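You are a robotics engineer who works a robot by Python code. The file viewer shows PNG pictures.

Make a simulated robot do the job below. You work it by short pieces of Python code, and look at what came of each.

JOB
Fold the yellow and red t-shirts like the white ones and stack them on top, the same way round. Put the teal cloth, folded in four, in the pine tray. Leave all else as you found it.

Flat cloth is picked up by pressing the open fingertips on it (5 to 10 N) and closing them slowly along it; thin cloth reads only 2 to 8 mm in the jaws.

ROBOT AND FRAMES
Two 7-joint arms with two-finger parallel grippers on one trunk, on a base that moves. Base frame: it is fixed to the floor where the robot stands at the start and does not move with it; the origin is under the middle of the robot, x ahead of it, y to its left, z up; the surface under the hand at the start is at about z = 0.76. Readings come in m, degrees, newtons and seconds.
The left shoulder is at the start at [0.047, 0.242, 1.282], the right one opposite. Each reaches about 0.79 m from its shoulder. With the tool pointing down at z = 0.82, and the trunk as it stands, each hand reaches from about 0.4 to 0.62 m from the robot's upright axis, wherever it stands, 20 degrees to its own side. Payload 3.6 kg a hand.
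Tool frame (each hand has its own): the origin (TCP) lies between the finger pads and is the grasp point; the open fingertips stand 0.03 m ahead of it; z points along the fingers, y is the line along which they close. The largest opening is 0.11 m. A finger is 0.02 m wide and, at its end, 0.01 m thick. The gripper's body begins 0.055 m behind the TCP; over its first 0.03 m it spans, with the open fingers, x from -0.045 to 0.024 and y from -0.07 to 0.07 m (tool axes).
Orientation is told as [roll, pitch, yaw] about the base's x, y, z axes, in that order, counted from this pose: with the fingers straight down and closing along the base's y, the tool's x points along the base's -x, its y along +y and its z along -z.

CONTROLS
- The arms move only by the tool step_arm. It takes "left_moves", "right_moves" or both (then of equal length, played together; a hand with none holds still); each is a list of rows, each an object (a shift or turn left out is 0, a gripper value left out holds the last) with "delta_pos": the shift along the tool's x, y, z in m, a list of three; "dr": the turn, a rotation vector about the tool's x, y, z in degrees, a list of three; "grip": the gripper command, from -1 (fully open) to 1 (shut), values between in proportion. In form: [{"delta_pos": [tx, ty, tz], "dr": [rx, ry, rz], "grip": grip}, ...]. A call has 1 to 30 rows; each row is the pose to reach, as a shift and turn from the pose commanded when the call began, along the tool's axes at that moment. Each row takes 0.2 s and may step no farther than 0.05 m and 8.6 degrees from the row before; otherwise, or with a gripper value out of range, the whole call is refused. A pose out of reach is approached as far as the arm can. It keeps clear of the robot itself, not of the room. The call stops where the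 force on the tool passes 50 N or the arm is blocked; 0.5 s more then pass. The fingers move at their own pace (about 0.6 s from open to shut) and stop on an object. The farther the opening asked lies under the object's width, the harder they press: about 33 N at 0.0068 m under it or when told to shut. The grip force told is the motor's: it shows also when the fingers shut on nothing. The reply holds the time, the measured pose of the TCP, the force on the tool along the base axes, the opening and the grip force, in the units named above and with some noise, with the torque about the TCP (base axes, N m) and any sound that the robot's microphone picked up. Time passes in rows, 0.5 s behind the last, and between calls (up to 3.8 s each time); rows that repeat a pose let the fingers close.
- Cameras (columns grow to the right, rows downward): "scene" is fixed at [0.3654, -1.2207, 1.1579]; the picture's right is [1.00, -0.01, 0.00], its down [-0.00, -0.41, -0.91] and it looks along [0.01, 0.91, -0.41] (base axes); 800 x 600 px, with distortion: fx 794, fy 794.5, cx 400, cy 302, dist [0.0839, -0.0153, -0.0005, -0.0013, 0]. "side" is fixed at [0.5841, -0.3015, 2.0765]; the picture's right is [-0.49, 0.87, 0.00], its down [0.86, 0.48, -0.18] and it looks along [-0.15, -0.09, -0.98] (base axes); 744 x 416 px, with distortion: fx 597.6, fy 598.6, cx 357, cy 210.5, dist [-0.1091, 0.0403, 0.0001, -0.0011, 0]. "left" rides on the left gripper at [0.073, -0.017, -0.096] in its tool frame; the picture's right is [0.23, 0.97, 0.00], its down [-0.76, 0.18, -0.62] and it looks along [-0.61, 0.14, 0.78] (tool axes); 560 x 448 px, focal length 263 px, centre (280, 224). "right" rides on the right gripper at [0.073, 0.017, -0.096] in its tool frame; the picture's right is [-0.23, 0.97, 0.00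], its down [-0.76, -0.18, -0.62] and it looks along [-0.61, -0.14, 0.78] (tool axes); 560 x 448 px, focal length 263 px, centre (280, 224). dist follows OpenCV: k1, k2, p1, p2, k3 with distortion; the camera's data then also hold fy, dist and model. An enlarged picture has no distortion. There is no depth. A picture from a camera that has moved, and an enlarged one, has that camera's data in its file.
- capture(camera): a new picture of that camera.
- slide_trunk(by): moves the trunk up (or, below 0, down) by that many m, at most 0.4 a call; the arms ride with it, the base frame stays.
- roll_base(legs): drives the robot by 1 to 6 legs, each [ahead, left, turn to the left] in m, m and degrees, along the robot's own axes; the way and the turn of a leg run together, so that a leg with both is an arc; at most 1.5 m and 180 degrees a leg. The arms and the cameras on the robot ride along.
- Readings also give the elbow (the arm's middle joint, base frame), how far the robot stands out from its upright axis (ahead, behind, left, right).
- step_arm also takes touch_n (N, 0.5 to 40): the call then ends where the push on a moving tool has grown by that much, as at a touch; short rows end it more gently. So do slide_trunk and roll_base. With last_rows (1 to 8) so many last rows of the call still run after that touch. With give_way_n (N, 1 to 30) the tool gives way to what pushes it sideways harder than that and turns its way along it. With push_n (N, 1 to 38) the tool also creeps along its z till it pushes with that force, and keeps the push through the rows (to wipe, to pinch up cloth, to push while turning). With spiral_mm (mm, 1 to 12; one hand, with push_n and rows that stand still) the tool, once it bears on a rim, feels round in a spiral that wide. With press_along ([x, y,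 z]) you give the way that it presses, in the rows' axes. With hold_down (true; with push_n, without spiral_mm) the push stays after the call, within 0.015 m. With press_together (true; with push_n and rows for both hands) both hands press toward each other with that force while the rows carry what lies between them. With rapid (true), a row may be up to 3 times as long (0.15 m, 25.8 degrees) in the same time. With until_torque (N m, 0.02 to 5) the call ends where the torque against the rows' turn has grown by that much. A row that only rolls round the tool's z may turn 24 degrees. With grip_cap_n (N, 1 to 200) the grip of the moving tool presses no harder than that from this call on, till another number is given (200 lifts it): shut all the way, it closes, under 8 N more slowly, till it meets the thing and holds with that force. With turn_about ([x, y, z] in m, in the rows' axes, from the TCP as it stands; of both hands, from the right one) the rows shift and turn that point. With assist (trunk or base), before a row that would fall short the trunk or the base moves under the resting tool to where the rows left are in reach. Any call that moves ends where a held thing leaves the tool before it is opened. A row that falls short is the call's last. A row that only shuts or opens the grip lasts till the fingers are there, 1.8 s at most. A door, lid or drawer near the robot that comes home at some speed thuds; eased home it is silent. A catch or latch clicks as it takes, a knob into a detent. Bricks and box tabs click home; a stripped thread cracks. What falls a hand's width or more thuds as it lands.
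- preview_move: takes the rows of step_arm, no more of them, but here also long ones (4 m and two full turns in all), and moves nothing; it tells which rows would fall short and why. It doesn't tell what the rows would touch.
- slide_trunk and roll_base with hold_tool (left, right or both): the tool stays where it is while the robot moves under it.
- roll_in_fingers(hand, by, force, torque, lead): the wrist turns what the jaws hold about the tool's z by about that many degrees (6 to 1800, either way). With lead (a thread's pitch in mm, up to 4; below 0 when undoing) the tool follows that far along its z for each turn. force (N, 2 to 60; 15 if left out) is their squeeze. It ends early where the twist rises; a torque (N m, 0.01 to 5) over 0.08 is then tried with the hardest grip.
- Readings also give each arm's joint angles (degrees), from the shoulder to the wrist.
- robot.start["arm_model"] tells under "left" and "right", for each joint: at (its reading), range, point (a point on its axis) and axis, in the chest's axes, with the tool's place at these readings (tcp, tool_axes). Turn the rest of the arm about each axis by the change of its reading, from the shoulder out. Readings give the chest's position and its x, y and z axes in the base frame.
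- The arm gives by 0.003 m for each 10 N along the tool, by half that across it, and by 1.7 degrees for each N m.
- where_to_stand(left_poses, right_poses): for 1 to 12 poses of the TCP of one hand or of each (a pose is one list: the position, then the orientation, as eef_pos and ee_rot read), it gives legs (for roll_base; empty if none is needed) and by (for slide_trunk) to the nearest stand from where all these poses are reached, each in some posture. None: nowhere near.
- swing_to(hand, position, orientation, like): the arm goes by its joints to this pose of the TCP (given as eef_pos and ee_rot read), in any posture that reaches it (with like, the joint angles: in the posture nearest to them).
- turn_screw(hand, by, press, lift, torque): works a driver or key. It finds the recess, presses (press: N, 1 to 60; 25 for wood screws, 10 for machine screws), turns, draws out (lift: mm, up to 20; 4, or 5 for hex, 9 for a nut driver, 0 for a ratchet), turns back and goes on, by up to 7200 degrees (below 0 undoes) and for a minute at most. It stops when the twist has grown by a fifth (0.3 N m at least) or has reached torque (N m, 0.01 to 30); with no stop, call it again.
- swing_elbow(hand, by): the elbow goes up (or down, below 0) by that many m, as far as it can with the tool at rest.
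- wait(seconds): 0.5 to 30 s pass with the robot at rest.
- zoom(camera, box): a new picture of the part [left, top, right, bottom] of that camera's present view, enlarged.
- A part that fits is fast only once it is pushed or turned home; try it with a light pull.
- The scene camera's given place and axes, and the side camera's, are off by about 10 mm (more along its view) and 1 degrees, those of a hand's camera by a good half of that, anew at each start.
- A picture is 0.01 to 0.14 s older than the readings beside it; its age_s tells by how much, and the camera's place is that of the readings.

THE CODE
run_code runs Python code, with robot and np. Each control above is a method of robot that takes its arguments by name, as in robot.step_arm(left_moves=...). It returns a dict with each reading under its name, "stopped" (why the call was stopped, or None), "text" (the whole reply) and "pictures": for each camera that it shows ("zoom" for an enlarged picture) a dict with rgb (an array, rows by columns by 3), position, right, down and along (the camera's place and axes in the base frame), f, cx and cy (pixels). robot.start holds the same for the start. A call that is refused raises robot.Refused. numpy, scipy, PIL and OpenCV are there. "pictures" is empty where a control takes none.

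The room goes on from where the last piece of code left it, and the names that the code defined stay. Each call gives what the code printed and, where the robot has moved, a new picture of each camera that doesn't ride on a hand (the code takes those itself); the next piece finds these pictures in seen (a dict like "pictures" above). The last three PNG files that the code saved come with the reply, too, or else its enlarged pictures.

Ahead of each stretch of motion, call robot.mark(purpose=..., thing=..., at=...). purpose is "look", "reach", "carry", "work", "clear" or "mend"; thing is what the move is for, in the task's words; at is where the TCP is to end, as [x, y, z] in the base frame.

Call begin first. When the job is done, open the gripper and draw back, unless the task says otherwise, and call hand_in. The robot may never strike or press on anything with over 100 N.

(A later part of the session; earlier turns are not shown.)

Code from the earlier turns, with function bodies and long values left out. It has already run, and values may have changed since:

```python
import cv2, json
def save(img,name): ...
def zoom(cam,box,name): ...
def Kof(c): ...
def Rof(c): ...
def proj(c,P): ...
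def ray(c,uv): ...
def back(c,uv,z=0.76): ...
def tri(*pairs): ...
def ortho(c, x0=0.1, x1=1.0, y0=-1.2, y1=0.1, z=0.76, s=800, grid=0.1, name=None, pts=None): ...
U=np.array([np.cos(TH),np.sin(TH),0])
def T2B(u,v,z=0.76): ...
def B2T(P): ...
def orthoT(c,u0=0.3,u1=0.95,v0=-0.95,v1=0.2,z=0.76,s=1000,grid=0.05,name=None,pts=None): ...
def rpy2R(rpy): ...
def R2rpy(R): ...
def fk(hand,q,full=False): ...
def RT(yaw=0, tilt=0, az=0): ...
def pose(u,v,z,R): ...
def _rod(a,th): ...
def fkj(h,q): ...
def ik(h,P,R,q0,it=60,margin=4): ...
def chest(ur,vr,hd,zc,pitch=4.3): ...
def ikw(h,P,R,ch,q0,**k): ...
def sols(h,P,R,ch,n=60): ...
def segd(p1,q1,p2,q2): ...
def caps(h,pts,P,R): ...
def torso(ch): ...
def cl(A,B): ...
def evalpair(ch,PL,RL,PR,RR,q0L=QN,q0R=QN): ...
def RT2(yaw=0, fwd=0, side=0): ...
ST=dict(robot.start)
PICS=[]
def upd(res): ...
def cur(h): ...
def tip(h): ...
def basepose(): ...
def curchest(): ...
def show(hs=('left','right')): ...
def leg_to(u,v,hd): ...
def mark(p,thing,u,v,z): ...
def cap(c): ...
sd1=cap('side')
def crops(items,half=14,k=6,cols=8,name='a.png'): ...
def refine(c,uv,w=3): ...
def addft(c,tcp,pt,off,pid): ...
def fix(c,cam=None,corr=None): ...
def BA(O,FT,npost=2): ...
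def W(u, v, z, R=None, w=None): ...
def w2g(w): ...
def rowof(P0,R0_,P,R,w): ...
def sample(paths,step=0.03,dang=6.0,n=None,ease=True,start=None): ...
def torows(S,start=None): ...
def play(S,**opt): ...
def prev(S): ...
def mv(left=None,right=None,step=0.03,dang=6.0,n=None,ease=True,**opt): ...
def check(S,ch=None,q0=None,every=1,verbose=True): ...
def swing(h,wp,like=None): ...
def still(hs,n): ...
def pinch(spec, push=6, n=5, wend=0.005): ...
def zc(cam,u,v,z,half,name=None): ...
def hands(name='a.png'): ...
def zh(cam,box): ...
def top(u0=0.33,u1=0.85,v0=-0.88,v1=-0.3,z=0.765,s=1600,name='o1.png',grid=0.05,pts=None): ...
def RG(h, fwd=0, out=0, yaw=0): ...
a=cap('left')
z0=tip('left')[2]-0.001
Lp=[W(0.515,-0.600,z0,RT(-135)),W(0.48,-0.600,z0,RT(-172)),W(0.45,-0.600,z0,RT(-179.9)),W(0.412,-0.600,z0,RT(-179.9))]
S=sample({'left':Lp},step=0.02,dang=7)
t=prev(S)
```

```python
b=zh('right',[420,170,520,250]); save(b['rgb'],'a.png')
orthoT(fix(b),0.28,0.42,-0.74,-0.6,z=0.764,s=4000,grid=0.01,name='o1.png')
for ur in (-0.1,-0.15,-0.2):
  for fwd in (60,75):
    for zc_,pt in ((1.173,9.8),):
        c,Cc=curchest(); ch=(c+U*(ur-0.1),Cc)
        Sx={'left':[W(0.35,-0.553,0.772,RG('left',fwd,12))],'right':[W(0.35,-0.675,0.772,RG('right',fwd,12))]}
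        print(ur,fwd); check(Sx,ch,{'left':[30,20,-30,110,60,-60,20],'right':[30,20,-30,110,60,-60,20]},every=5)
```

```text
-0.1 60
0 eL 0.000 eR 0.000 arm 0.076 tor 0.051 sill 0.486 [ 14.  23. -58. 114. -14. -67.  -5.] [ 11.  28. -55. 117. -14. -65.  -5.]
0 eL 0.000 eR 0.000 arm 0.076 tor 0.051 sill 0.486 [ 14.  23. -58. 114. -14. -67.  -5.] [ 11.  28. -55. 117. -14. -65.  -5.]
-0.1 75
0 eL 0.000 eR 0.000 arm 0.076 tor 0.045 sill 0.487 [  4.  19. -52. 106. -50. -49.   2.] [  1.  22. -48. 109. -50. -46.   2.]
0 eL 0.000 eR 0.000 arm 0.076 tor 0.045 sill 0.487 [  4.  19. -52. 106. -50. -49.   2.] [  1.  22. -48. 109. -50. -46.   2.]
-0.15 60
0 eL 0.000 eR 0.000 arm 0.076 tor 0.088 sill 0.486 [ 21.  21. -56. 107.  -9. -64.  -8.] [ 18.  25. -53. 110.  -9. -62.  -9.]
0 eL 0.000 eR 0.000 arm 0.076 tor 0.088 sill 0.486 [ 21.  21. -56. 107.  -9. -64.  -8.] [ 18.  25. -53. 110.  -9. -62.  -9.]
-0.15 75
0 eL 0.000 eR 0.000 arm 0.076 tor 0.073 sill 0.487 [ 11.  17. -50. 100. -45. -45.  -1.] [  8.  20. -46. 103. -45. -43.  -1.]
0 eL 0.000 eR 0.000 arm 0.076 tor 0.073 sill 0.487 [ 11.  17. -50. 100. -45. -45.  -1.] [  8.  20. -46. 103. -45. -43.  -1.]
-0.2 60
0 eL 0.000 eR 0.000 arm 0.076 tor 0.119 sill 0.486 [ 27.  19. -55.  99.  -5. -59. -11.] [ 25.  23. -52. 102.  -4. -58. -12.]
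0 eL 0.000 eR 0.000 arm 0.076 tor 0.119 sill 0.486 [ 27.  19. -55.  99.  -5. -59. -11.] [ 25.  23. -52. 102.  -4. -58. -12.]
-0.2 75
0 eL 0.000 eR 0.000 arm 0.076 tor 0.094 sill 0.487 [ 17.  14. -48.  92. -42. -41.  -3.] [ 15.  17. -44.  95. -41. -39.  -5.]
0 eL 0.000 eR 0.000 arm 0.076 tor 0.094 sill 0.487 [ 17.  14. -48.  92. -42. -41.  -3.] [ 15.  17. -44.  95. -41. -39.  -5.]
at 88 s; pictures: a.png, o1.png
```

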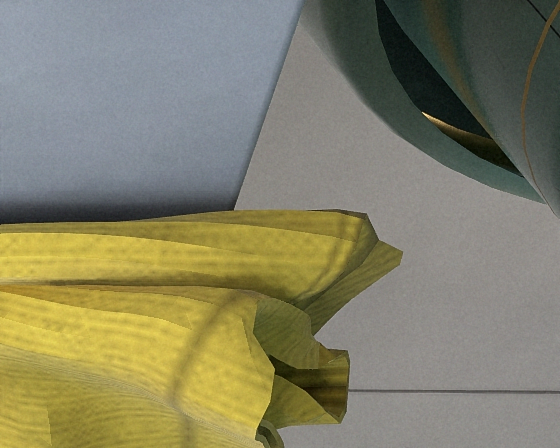

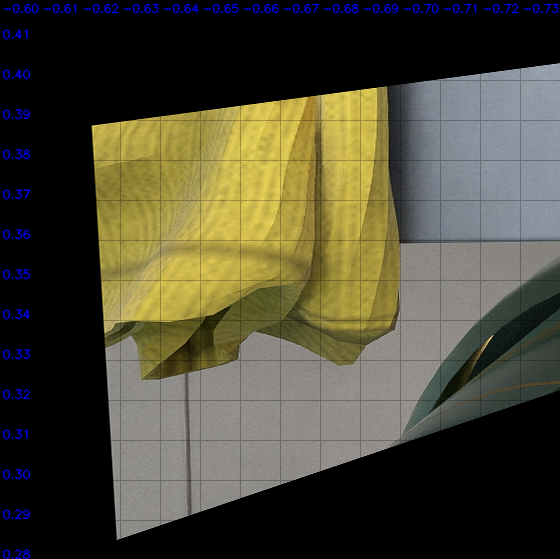

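```python
ls=[p for p in PICS if p['cam']=='left']
print([round(p['clock'],1) for p in ls])
ims=[orthoT(fix(p),-1.0,0.6,-1.8,0.3,z=0.0,s=280,grid=0.2) for p in ([q for q in ls if 50<q['clock']<51][0],[q for q in ls if 70<q['clock']<72][0],sd1,[p for p in PICS if p['cam']=='right' and 50<p['clock']<51][0])]
save(np.vstack([np.hstack(ims[:2]),np.hstack(ims[2:])]),'a.png')
```

```text
[0.0, 4.5, 15.1, 18.5, 20.1, 24.0, 28.5, 34.7, 40.1, 45.5, 50.8, 60.5, 64.5, 70.9, 76.1, 77.5, 81.3, 86.4]
at 88 s; pictures: a.png
```

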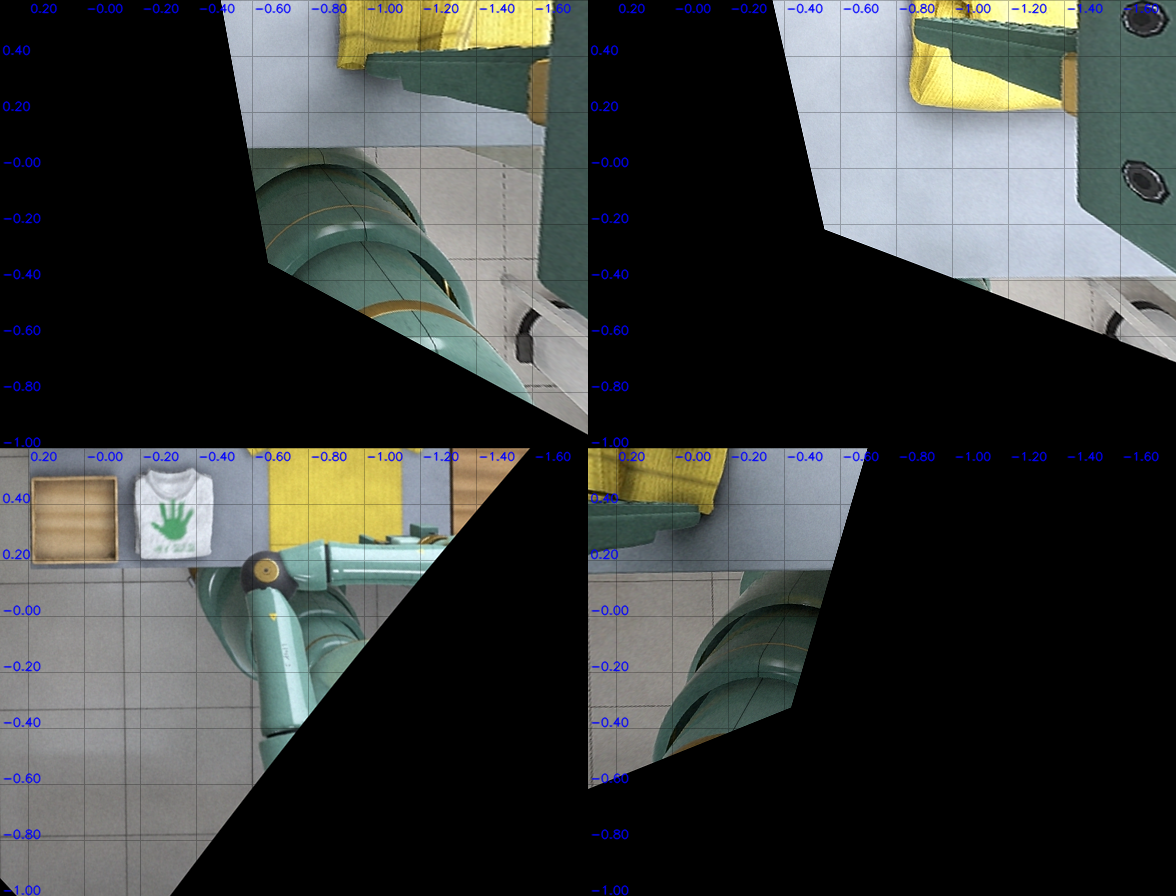

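```python
z0=tip('left')[2]-0.001
play(sample({'left':[W(0.393,-0.600,z0,RT(-178))]},step=0.012),push_n=4)
mark('clear','yellow t-shirt',0.43,-0.52,0.90)
mv(left=[W(0.395,-0.598,0.805,RT(-176)),W(0.44,-0.53,0.86,RG('left',8,8,-25),0.07)],step=0.025,dang=7.5); show()
mark('reach','yellow t-shirt',0.325,-0.61,0.78)
upd(robot.roll_base(legs=[leg_to(-0.15,-0.60,0)])); show()
pl=0.27
Lp=[W(0.25,-0.545,0.81,RG('left',50,10),0.06),W(0.275,-0.55,0.778,RG('left',78,10))]
Rp=[W(0.26,-0.73,0.82,RG('right',50,10),0.06),W(0.275,-0.672,0.778,RG('right',78,10))]
S=sample({'left':Lp,'right':Rp},step=0.03,dang=7)
ck=check(S,every=2,verbose=True); print(len(S['left']),ck); t=prev(S); print(t)
top(0.25,0.65,-0.8,-0.4,s=2000);
```

```text
t 92.3 stopped None base [ 0.1   -0.601  0.5  ] chest z 1.1739
  left tip [ 0.439 -0.53   0.858] rot [7.9, -7.8, -136.2] F [0.4, -0.4, 0.2] w 0.0695 gf 0.1 q [  66.   34.  -78.  132.   97. -112.   13.]
  right tip [ 0.499 -0.835  0.886] rot [-14.8, -7.7, 71.5] F [-0.2, 0.3, 0.1] w 0.0584 gf 0.1 q [  99.   68. -107.  137.   87.  -78.    6.]
t 94.4 stopped None base [-0.143 -0.602 -0.1  ] chest z 1.1736
  left tip [ 0.193 -0.533  0.859] rot [8.0, -7.7, -137.0] F [-0.3, -0.2, 0.1] w 0.0695 gf 0.1 q [  66.   34.  -78.  132.   97. -112.   12.]
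  right tip [ 0.249 -0.839  0.886] rot [-14.9, -7.7, 70.8] F [-0.3, 0.1, 0.1] w 0.0584 gf 0.0 q [  99.   68. -107.  137.   87.  -78.    6.]
0 eL 0.000 eR 0.000 arm 0.230 tor 0.071 sill 0.553 [  66.   34.  -78.  133.   96. -112.   13.] [  98.   68. -107.  138.   85.  -78.    7.]
2 eL 0.000 eR 0.003 arm 0.214 tor 0.060 sill 0.563 [  62.   35.  -79.  135.   83. -111.   16.] [  94.   65. -107.  140.   72.  -78.   15.]
4 eL 0.000 eR 0.013 arm 0.189 tor 0.048 sill 0.573 [  55.   35.  -81.  137.   63. -111.   21.] [  83.   59. -106.  140.   54.  -81.   25.]
6 eL 0.000 eR 0.008 arm 0.163 tor 0.029 sill 0.571 [  49.   34.  -85.  135.   41. -109.   25.] [  73.   53. -107.  140.   35.  -90.   36.]
8 eL 0.000 eR 0.000 arm 0.132 tor 0.012 sill 0.569 [  44.   33.  -90.  131.   19. -106.   31.] [  65.   46. -109.  137.   20.  -97.   42.]
10 eL 0.000 eR 0.000 arm 0.102 tor 0.007 sill 0.566 [  43.   31.  -97.  123.   -1. -101.   36.] [  57.   39. -112.  127.    2. -103.   49.]
12 eL 0.000 eR 0.000 arm 0.076 tor 0.021 sill 0.562 [  41.   29. -102.  112.  -18. -100.   43.] [  52.   31. -114.  115.  -11. -106.   54.]
14 eL 0.000 eR 0.000 arm 0.067 tor 0.031 sill 0.561 [  41.   28. -103.  108.  -23. -100.   46.] [  50.   28. -114.  109.  -15. -108.   57.]
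14 eL 0.000 eR 0.000 arm 0.067 tor 0.031 sill 0.561 [  41.   28. -103.  108.  -23. -100.   46.] [  50.   28. -114.  109.  -15. -108.   57.]
15 {'e': 0.013, 'arm': 0.067, 'tor': 0.007, 'sill': 0.553}
every row is in reach
at 94 s; pictures: scene, side, o1.png
```

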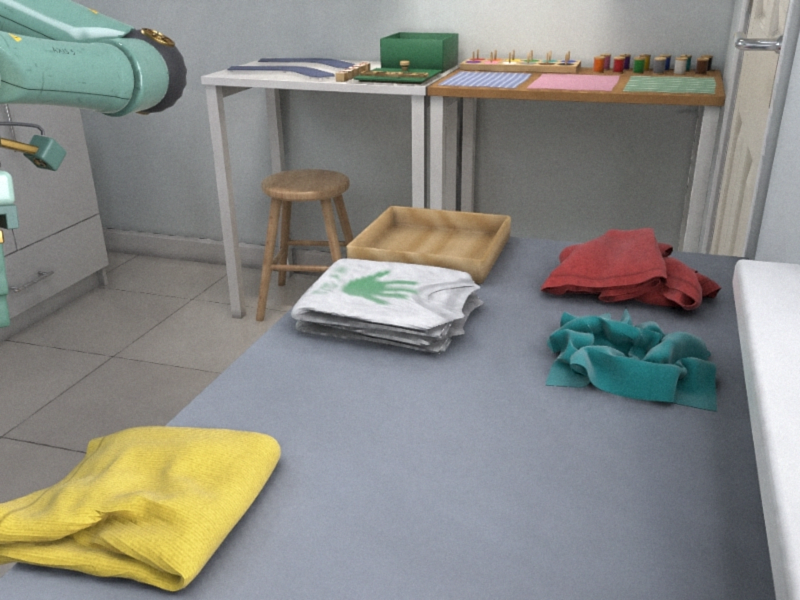

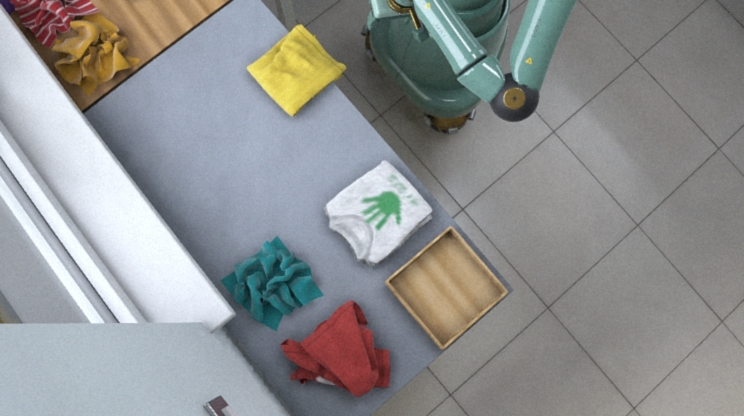

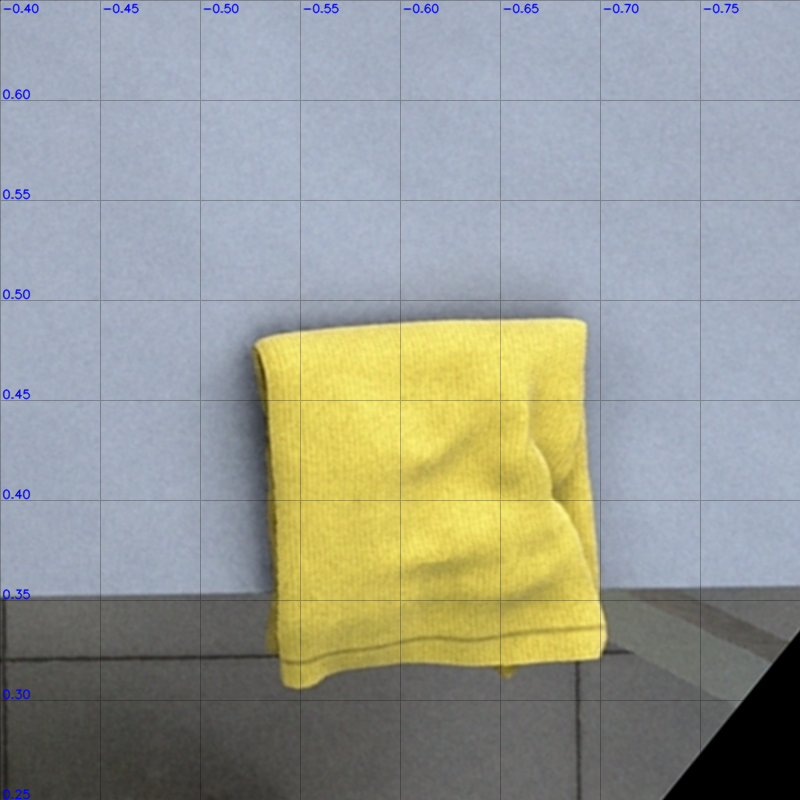

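```python
Lp=[W(0.255,-0.548,0.81,RG('left',48,10),0.066),W(0.282,-0.556,0.772,RG('left',78,10))]
Rp=[W(0.265,-0.73,0.82,RG('right',48,10),0.066),W(0.285,-0.676,0.772,RG('right',78,10))]
S=sample({'left':Lp,'right':Rp},step=0.03,dang=7)
play(S); show(); a,b=hands()
print(B2T(np.array(ST['left_elbow'])),B2T(np.array(ST['right_elbow'])))
```

```text
t 97.7 stopped None base [-0.142 -0.602 -0.1  ] chest z 1.1738
  left tip [ 0.283 -0.556  0.772] rot [78.1, -1.9, -120.2] F [0.0, 0.2, 0.2] w 0.0655 gf 0.0 q [  42.   26. -104.  105.  -22. -100.   47.]
  right tip [ 0.285 -0.676  0.771] rot [-78.1, -2.2, 79.3] F [-0.6, 0.4, 0.2] w 0.0634 gf 0.2 q [  53.   27. -118.  107.  -12. -108.   61.]
[ 0.086 -0.248  0.922] [ 0.122 -0.963  0.954]
at 98 s; pictures: scene, side, a.png
```

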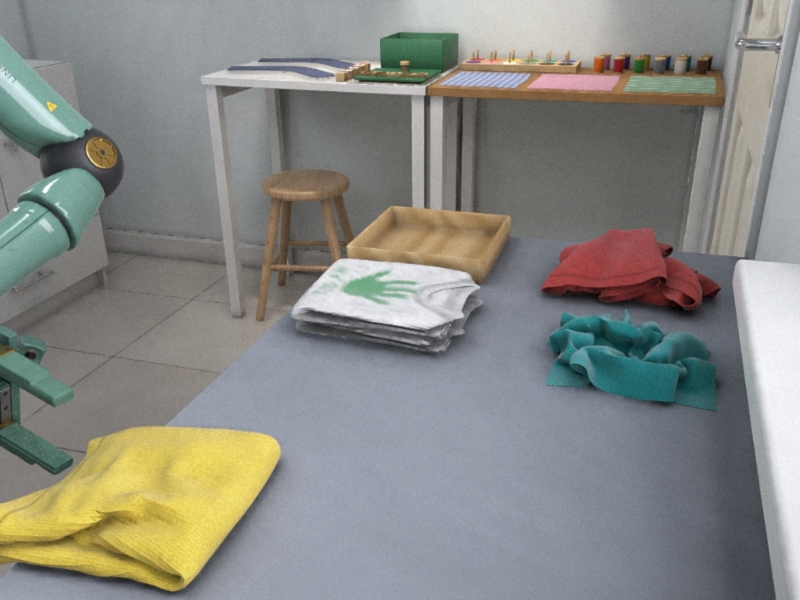

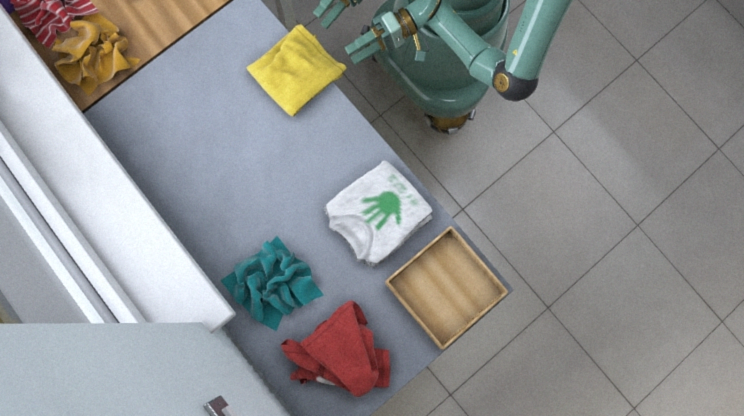

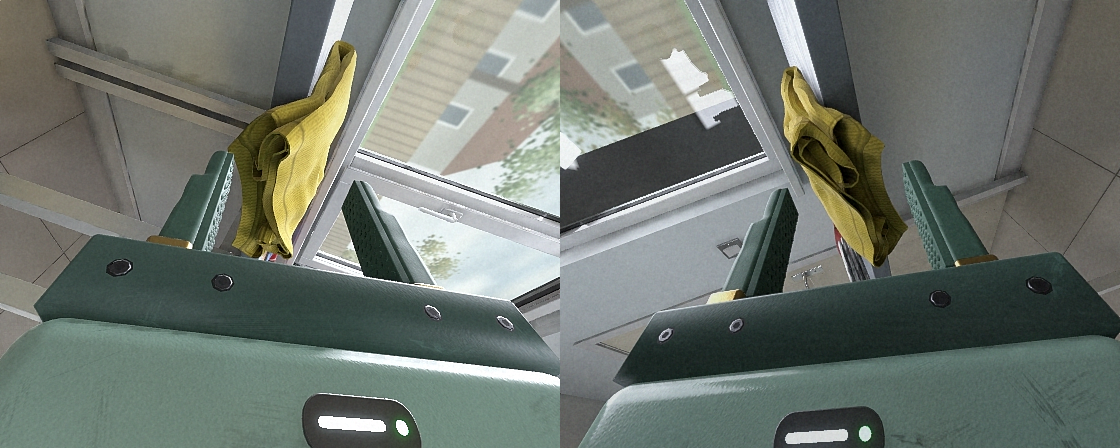

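```python
za=zh('left',[170,70,420,270]); zb=zh('right',[160,70,410,270])
ims=[]
for c in (za,zb):
    im=c['rgb'].copy(); cf=fix(c)
    q=proj(cf,[T2B(0.355,v,0.761) for v in np.arange(-0.72,-0.5,0.02)])
    for p in q: cv2.circle(im,tuple(int(x) for x in p),2,(255,0,0),-1)
    ims.append(im)
save(np.hstack(ims),'a.png')
```

```text
at 98 s; pictures: a.png
```

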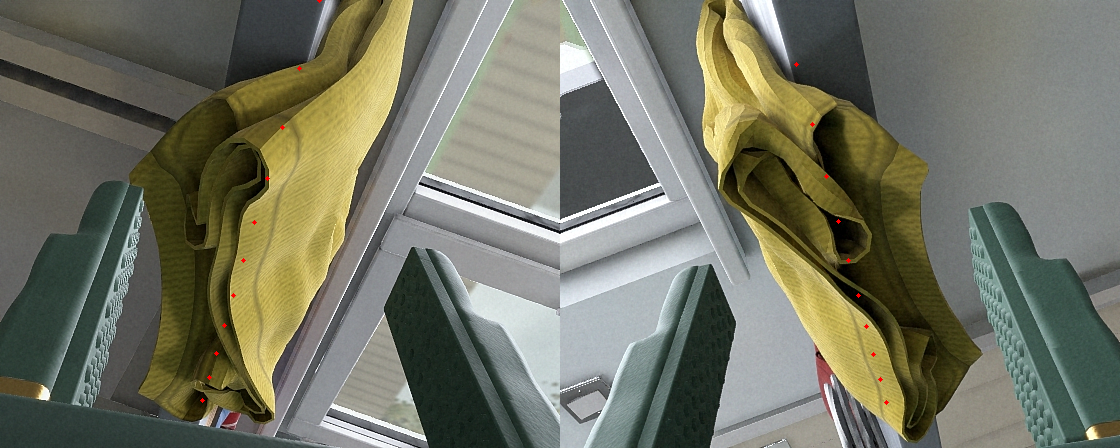

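```python
A_,B_=fix(za),fix(zb)
for n,pa,pb in [('collar L',(129,176),(981-560,354)),('collar R',(139,391),(928-560,166)),('hem L top',(262,150),(920-560,441)),('hem R top',(272,415),(724-560,165)),('shoulder L',(225,96),(945-560,405))]:
    P,e=tri((A_,pa),(B_,pb)); print(n,B2T(P),e)
```

```text
collar L [ 0.322 -0.576  0.721] [array([-0.2, -0. ]), array([-0.1,  0. ])]
collar R [ 0.316 -0.676  0.736] [array([-0.,  0.]), array([-0.,  0.])]
hem L top [ 0.311 -0.546  0.758] [array([-9. , -2.2]), array([-5.4,  1.4])]
hem R top [ 0.336 -0.687  0.794] [array([-3.8, -1.5]), array([-5.8,  2.5])]
shoulder L [ 0.327 -0.543  0.741] [array([-12.4,  -2.5]), array([-7.5,  1.5])]
at 98 s; pictures: none, as the robot has not moved
```

```python
Lp=[W(0.295,-0.556,0.757,RG('left',80,10),0.094),W(0.347,-0.557,0.756,RG('left',82,8))]
Rp=[W(0.297,-0.676,0.768,RG('right',80,10),0.094),W(0.350,-0.678,0.768,RG('right',82,8))]
S=sample({'left':Lp,'right':Rp},step=0.012,dang=7)
t=prev(S); print(t)
play(S); show(); a,b=hands('b.png')
if not ST['stopped']:
    Sg={'left':[],'right':[]}
    for k,w in zip((0.25,0.5,0.75,1,1,1,1),(0.07,0.05,0.032,0.018,0,0,0)):
        Sg['left'].append(W(0.347,-0.557,0.756+0.013*k,RG('left',82,8),w)); Sg['right'].append(W(0.350,-0.678,0.768+0.002*k,RG('right',82,8),w))
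    play(Sg); show()
    za=zh('left',[170,70,420,270]); zb=zh('right',[160,70,410,270]); save(np.hstack([za['rgb'],zb['rgb']]),'a.png'); top(0.25,0.65,-0.8,-0.4,s=2000)
```

```text
every row is in reach
t 100.0 stopped None base [-0.142 -0.602 -0.1  ] chest z 1.1737
  left tip [ 0.347 -0.556  0.756] rot [82.0, -1.5, -118.2] F [-0.5, 0.2, 0.3] w 0.0938 gf 0.1 q [  46.   21. -103.   91.  -24.  -93.   52.]
  right tip [ 0.35  -0.678  0.769] rot [-81.9, -1.0, 78.0] F [-0.5, 0.1, 0.2] w 0.0944 gf 0.0 q [  58.   24. -117.   97.  -13. -102.   63.]
t 102.3 stopped None base [-0.142 -0.602 -0.1  ] chest z 1.1737
  left tip [ 0.347 -0.557  0.77 ] rot [82.0, -0.8, -118.2] F [-0.1, 0.0, 0.5] w 0.0075 gf 29.6 q [  46.   22. -102.   94.  -23.  -94.   50.]
  right tip [ 0.35  -0.678  0.769] rot [-82.1, -1.1, 77.3] F [-0.3, 0.1, 0.7] w 0.0072 gf 22.3 q [  57.   24. -116.   96.  -13. -102.   62.]
at 102 s; pictures: scene, side, b.png, a.png, o1.png
```

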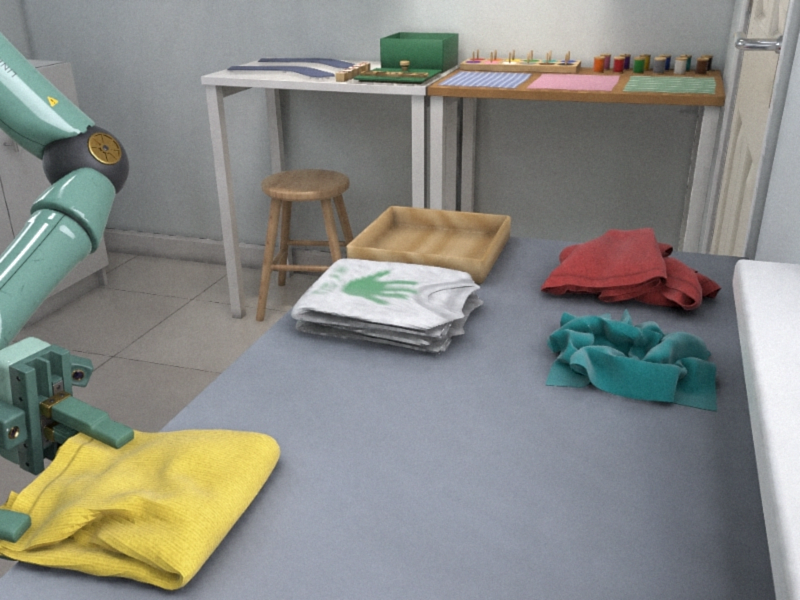

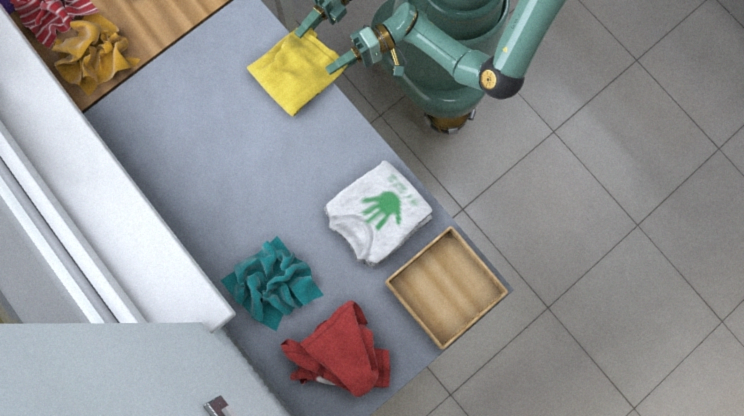

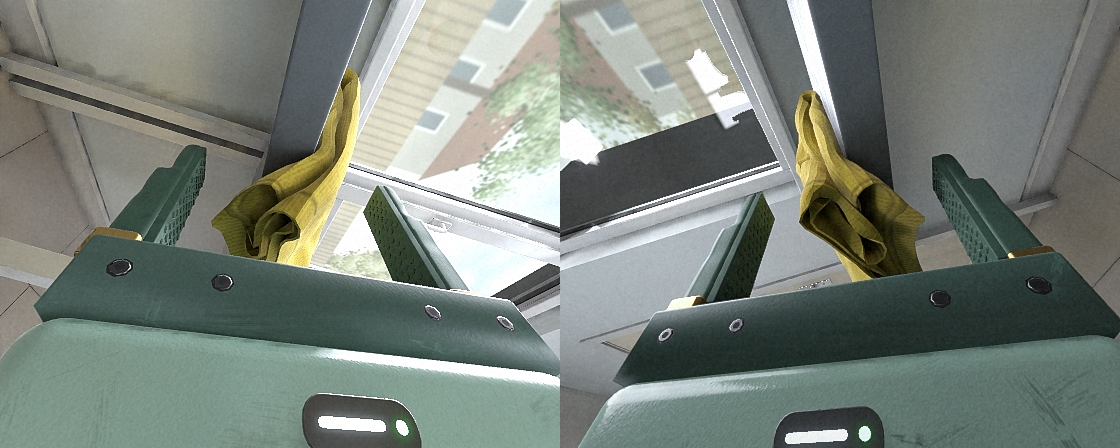

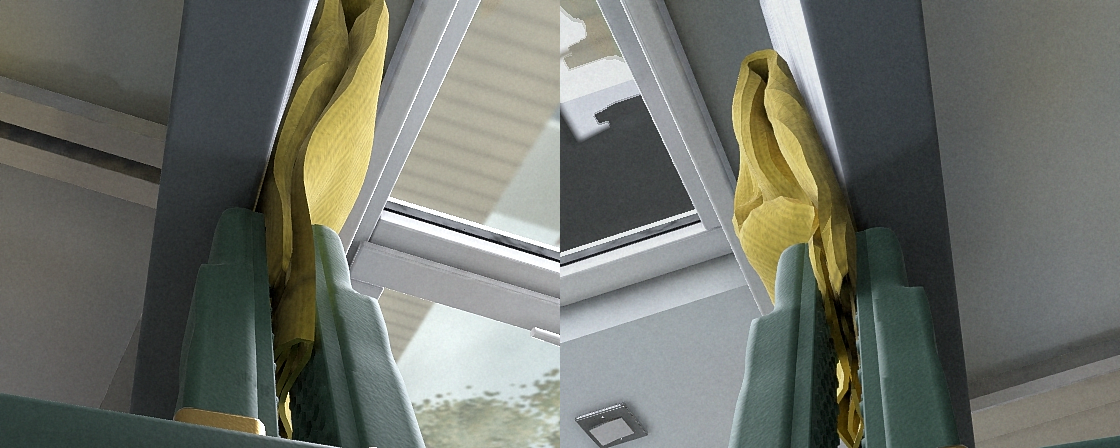

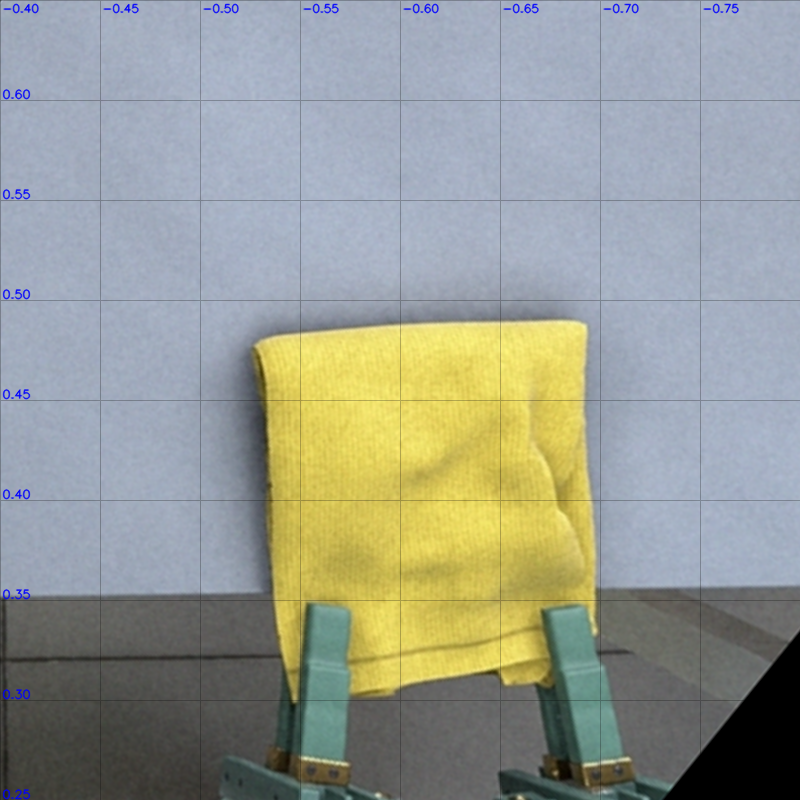

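```python
zs1=zc('scene',0.47,-0.225,0.79,120); zs2=zc('side',0.47,-0.225,0.8,110)
save(zs1['rgb'],'a.png'); save(zs2['rgb'],'b.png')
top(0.33,0.63,-0.37,-0.07,z=0.803,s=2500,grid=0.02);
```

```text
at 102 s; pictures: a.png, b.png, o1.png
```

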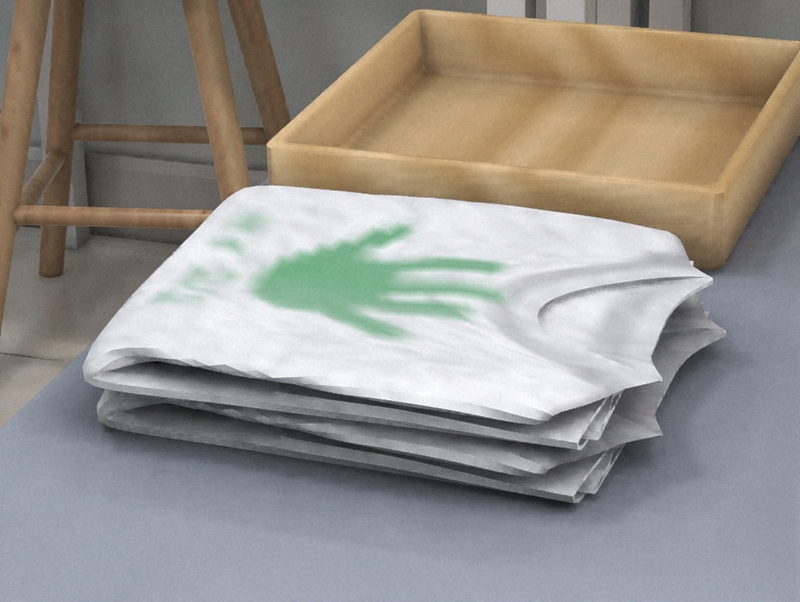

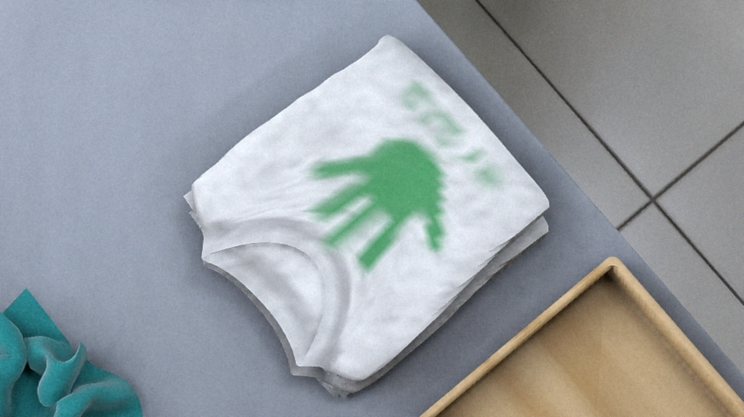

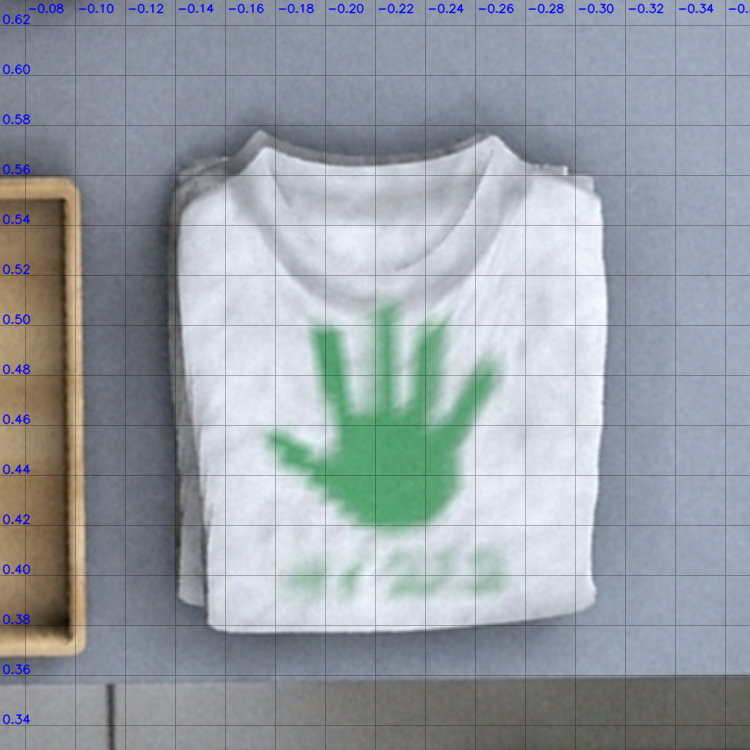

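```python
A_,B_=fix(zs1),fix(zs2)
for n,pa,pb in [('collar R',(661,380),(203,260)),('collar L',(711,279),(299,365)),('thumb',(410,228),(437,250)),('index',(502,267),(364,268)),('palm',(252,290),(428,150))]:
    P,e=tri((A_,pa),(B_,pb)); print(n,B2T(P),e)
pl=[(0.352,0.82,66),(0.345,0.885,42),(0.325,0.945,18),(0.30,0.975,0)]
Lp=[W(u,-0.557,z,RG('left',f,8)) for u,z,f in pl]; Rp=[W(u+0.002,-0.678,z+0.004,RG('right',f,8)) for u,z,f in pl]
S=sample({'left':Lp,'right':Rp},step=0.025,dang=6)
ck=check(S,every=2,verbose=False); print(len(S['left']),ck); t=prev(S); print(t)
if t.startswith('every row'):
    mark('carry','yellow t-shirt',0.52,-0.228,0.84)
    play(S); show(); hands('b.png')
```

```text
collar R [ 0.576 -0.268  0.794] [array([-1.7, -0.3]), array([-0.7,  0.6])]
collar L [ 0.57  -0.176  0.791] [array([-1.6, -0.3]), array([-0.7,  0.7])]
thumb [ 0.455 -0.177  0.797] [array([-3.9, -0.8]), array([-1.4,  1.8])]
index [ 0.498 -0.198  0.796] [array([-2.1, -0.4]), array([-0.8,  0.9])]
palm [ 0.416 -0.232  0.79 ] [array([-2.3, -0.5]), array([-0.8,  1. ])]
18 {'e': 0.0, 'arm': 0.056, 'tor': 0.076, 'sill': 0.476}
every row is in reach
t 106.4 stopped None base [-0.142 -0.602 -0.1  ] chest z 1.1738
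  left tip [ 0.3   -0.556  0.974] rot [0.3, -8.2, -110.2] F [-0.2, -0.5, -0.2] w 0.0073 gf 29.3 q [  84.   24.  -68.  108.  126. -126.   35.]
  right tip [ 0.302 -0.678  0.979] rot [0.0, -8.1, 69.9] F [0.3, 0.4, -0.4] w 0.0071 gf 21.6 q [ 102.   32.  -88.  110.  126. -102.   19.]
at 107 s; pictures: scene, side, b.png
```

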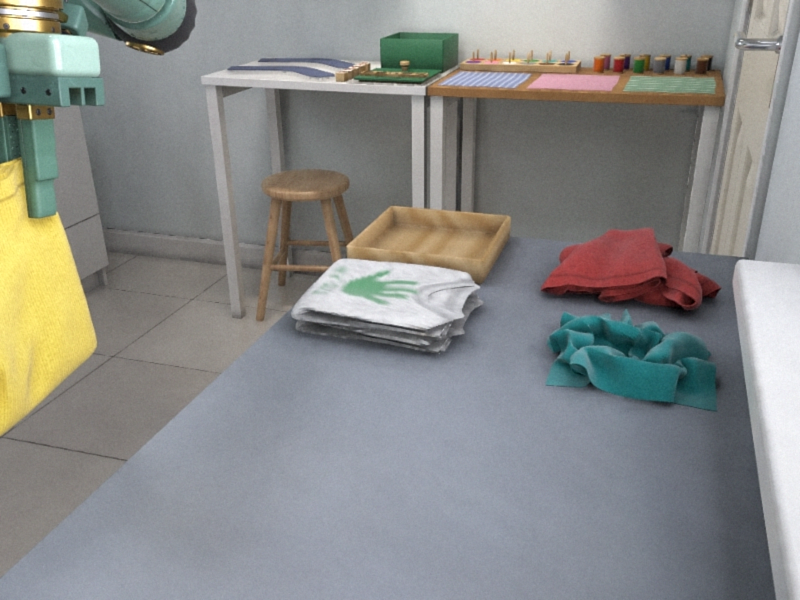

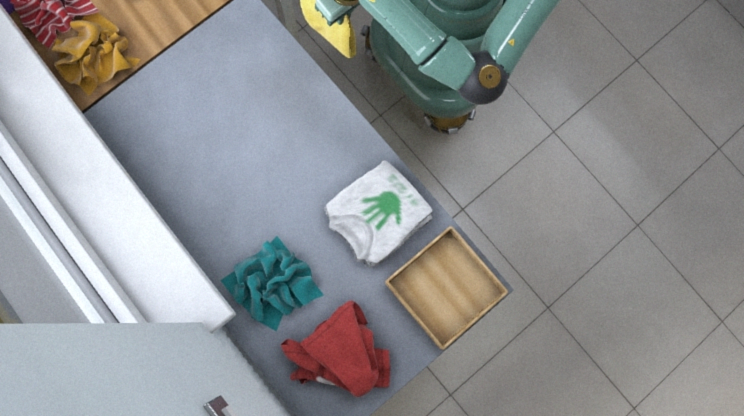

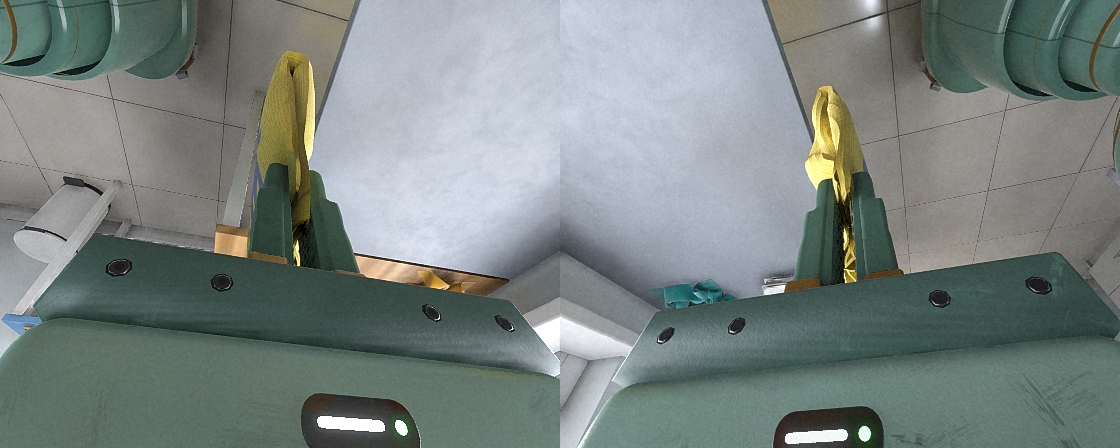

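```python
upd(robot.roll_base(legs=[leg_to(0.04,-0.213,0)])); show()
hands('b.png'); zs1=zc('scene',0.46,-0.225,0.87,200,'a.png')
```

```text
t 111.8 stopped None base [ 0.038 -0.213  0.3  ] chest z 1.1738
  left tip [ 0.481 -0.168  0.974] rot [0.3, -8.1, -109.9] F [-0.2, -0.5, -0.3] w 0.0073 gf 29.0 q [  84.   24.  -68.  108.  126. -126.   35.]
  right tip [ 0.485 -0.289  0.979] rot [-0.1, -8.1, 70.2] F [0.3, 0.1, 0.2] w 0.0071 gf 22.0 q [ 102.   32.  -88.  110.  126. -102.   19.]
at 112 s; pictures: scene, side, b.png, a.png
```

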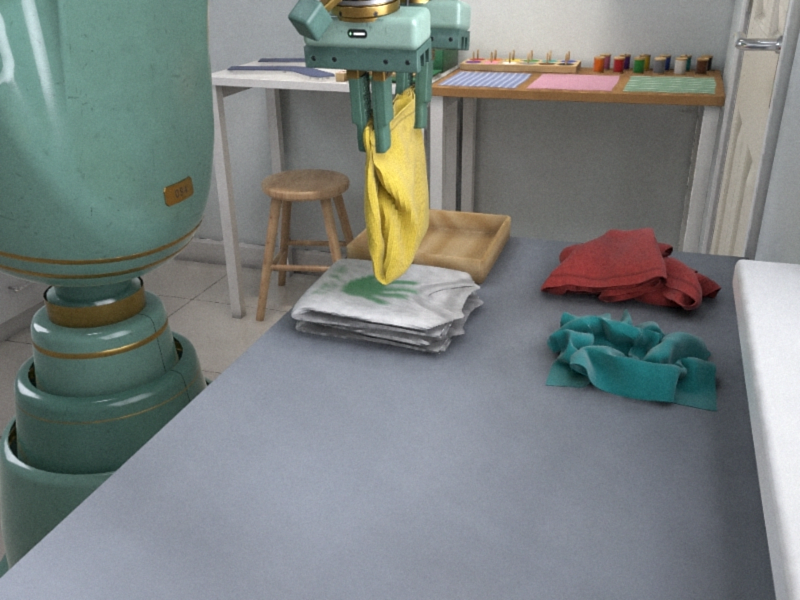

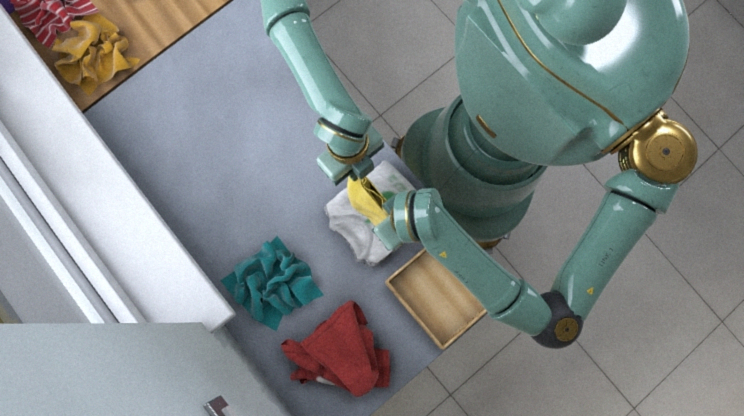

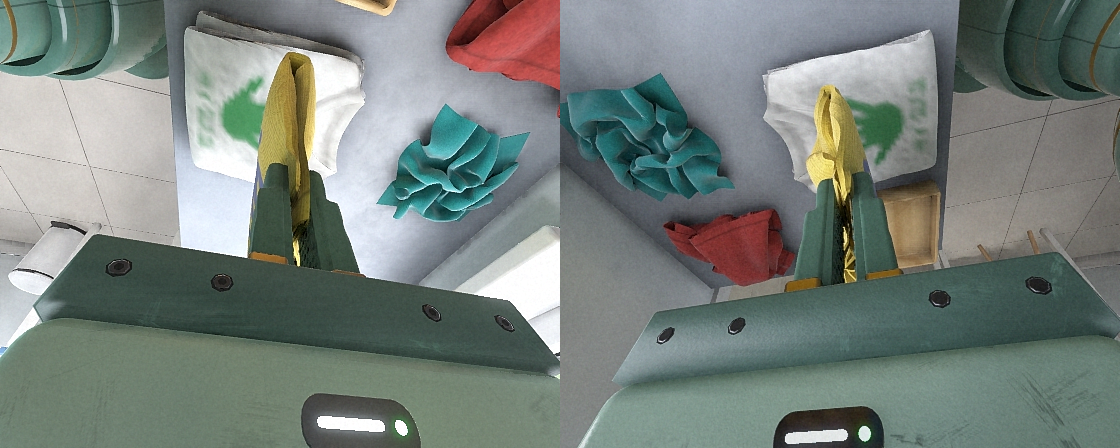

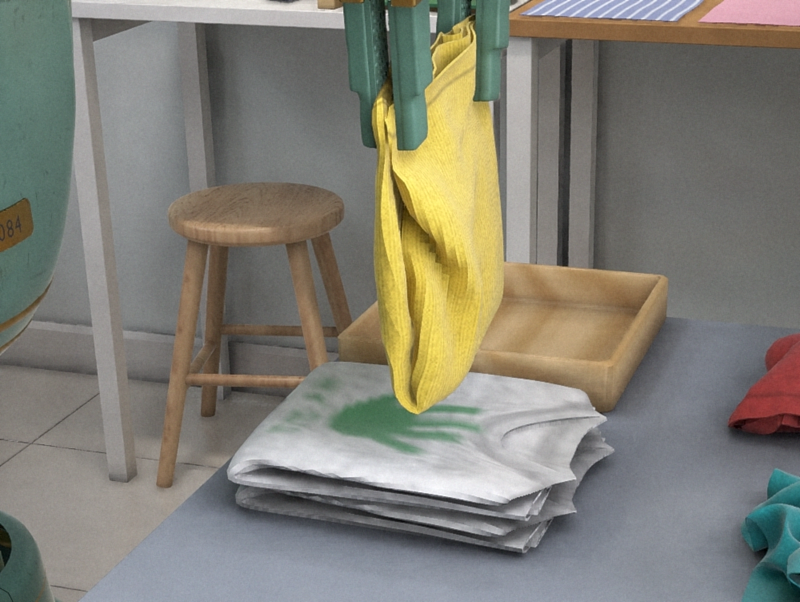

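```python
Lc,Rc=fix(PICS[-2]),fix(PICS[-1]); A_=fix(zs1)
print(tri((A_,(415,413)),(Rc,(267,86)))); print(B2T(tri((A_,(415,413)),(Rc,(267,86)))[0]))
for z in (0.83,0.835,0.84): print(z,B2T(back(Lc,(295,52),z)),B2T(back(Rc,(267,86),z)))
a=orthoT(Lc,0.33,0.63,-0.37,-0.07,z=0.793,s=1800,grid=0.02); b=orthoT(Rc,0.33,0.63,-0.37,-0.07,z=0.793,s=1800,grid=0.02)
save(np.hstack([a,b]),'a.png')
```

```text
(array([ 0.36 , -0.451,  0.834]), [array([-2.8,  0.7]), array([-1.3,  1.2])])
[ 0.494 -0.298  0.834]
0.83 [ 0.478 -0.139  0.83 ] [ 0.493 -0.298  0.83 ]
0.835 [ 0.478 -0.138  0.835] [ 0.493 -0.3    0.835]
0.84 [ 0.478 -0.137  0.84 ] [ 0.492 -0.301  0.84 ]
at 112 s; pictures: a.png
```

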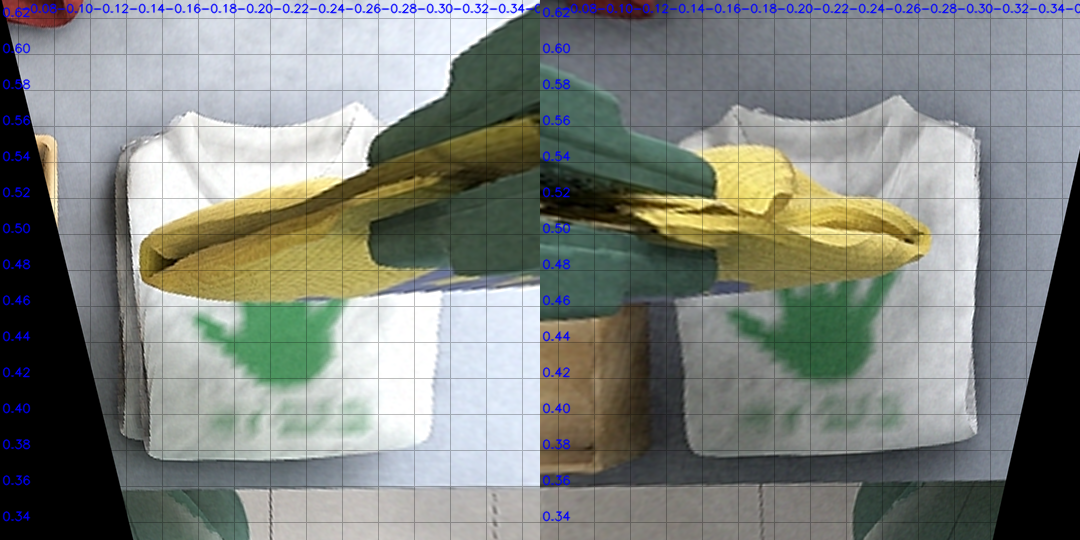

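```python
def laypath(u0,ztop,Ls,vs,tend=42,du=(0,0)):
    out={}
    for h,L,v,d in zip(('left','right'),Ls,vs,du):
        p=[W(u0+d+0.02,v,ztop+L+0.018,RG(h,0,8)),W(u0+d,v,ztop+L+0.002,RG(h,-2,8))]
        for a in (15,35,55,72,86):
            Rr=L-0.004-0.004*np.sin(np.radians(2*a)); zc_=ztop+0.004+0.004*a/86
            p.append(W(u0+0.003+Rr*np.sin(np.radians(a))+d*(1-a/86),v,zc_+Rr*np.cos(np.radians(a)),RG(h,-min(tend,a*tend/75),8)))
        out[h]=p
    return out
for te in (30,36,42):
    pp=laypath(0.384,0.795,(0.138,0.144),(-0.171,-0.293),te,(0,-0.002))
    S=sample(pp,step=0.022,dang=6)
    print(te,len(S['left']),check(S,every=2,verbose=False),prev(S))
print([np.round(B2T(p[0]+0.03*p[1][:,2]),3) for p in pp['left']])
```

```text
30 20 {'e': 0.0, 'arm': 0.058, 'tor': 0.071, 'sill': 0.181} every row is in reach
36 20 {'e': 0.0, 'arm': 0.058, 'tor': 0.071, 'sill': 0.166} every row is in reach
42 20 {'e': 0.005, 'arm': 0.058, 'tor': 0.071, 'sill': 0.146} left hand would fall short: row 19, 20 (row 19: the arm is stretched; short by 0.008 m and 0.0 degrees; the last pose is in reach with the trunk moved by -0.1 m; with assist the robot looks for a place from which the rows are in reach)
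[array([ 0.404, -0.171,  0.951]), array([ 0.384, -0.171,  0.935]), array([ 0.421, -0.171,  0.927]), array([ 0.462, -0.171,  0.907]), array([ 0.494, -0.171,  0.876]), array([ 0.512, -0.171,  0.843]), array([ 0.52 , -0.171,  0.812])]
at 112 s; pictures: scene, side
```

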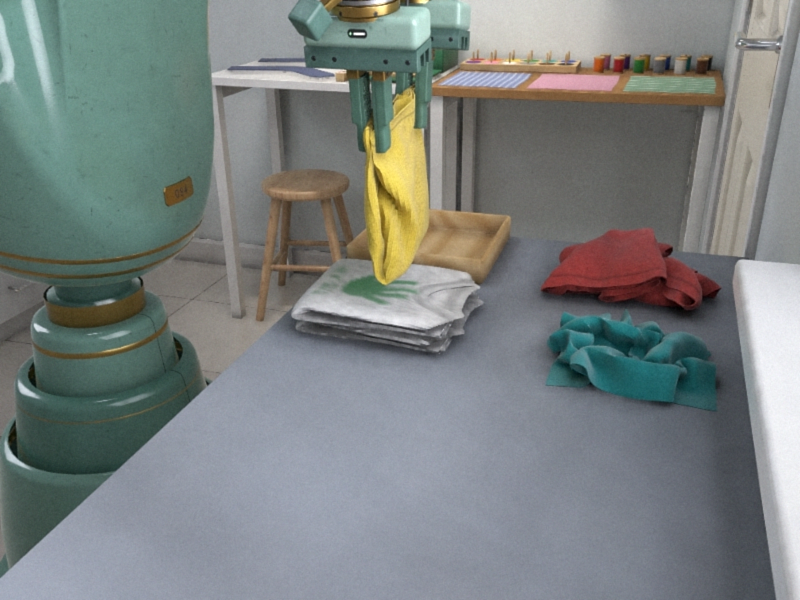

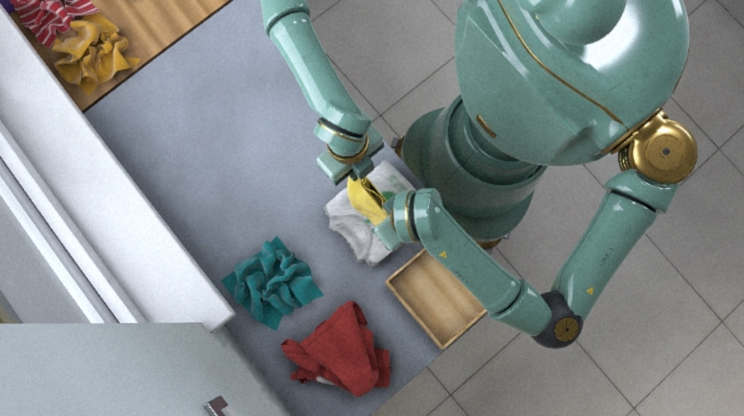

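```python
pp=laypath(0.384,0.795,(0.138,0.144),(-0.171,-0.293),55,(0,-0.002))
S=sample({h:pp[h][:4] for h in pp},step=0.022,dang=6)
play(S); show(); hands('b.png'); zs1=zc('scene',0.46,-0.225,0.85,160,'a.png')
```

```text
t 114.9 stopped None base [ 0.038 -0.213  0.3  ] chest z 1.1737
  left tip [ 0.462 -0.171  0.907] rot [-26.1, -7.5, -107.0] F [0.0, 0.2, -0.3] w 0.0073 gf 29.1 q [  79.   19.  -73.   86.  142. -127.   24.]
  right tip [ 0.463 -0.292  0.912] rot [26.0, -7.3, 66.3] F [-0.1, 0.2, 0.4] w 0.0071 gf 21.9 q [  94.   26.  -94.   90.  146. -107.    8.]
at 117 s; pictures: scene, side, b.png, a.png
```

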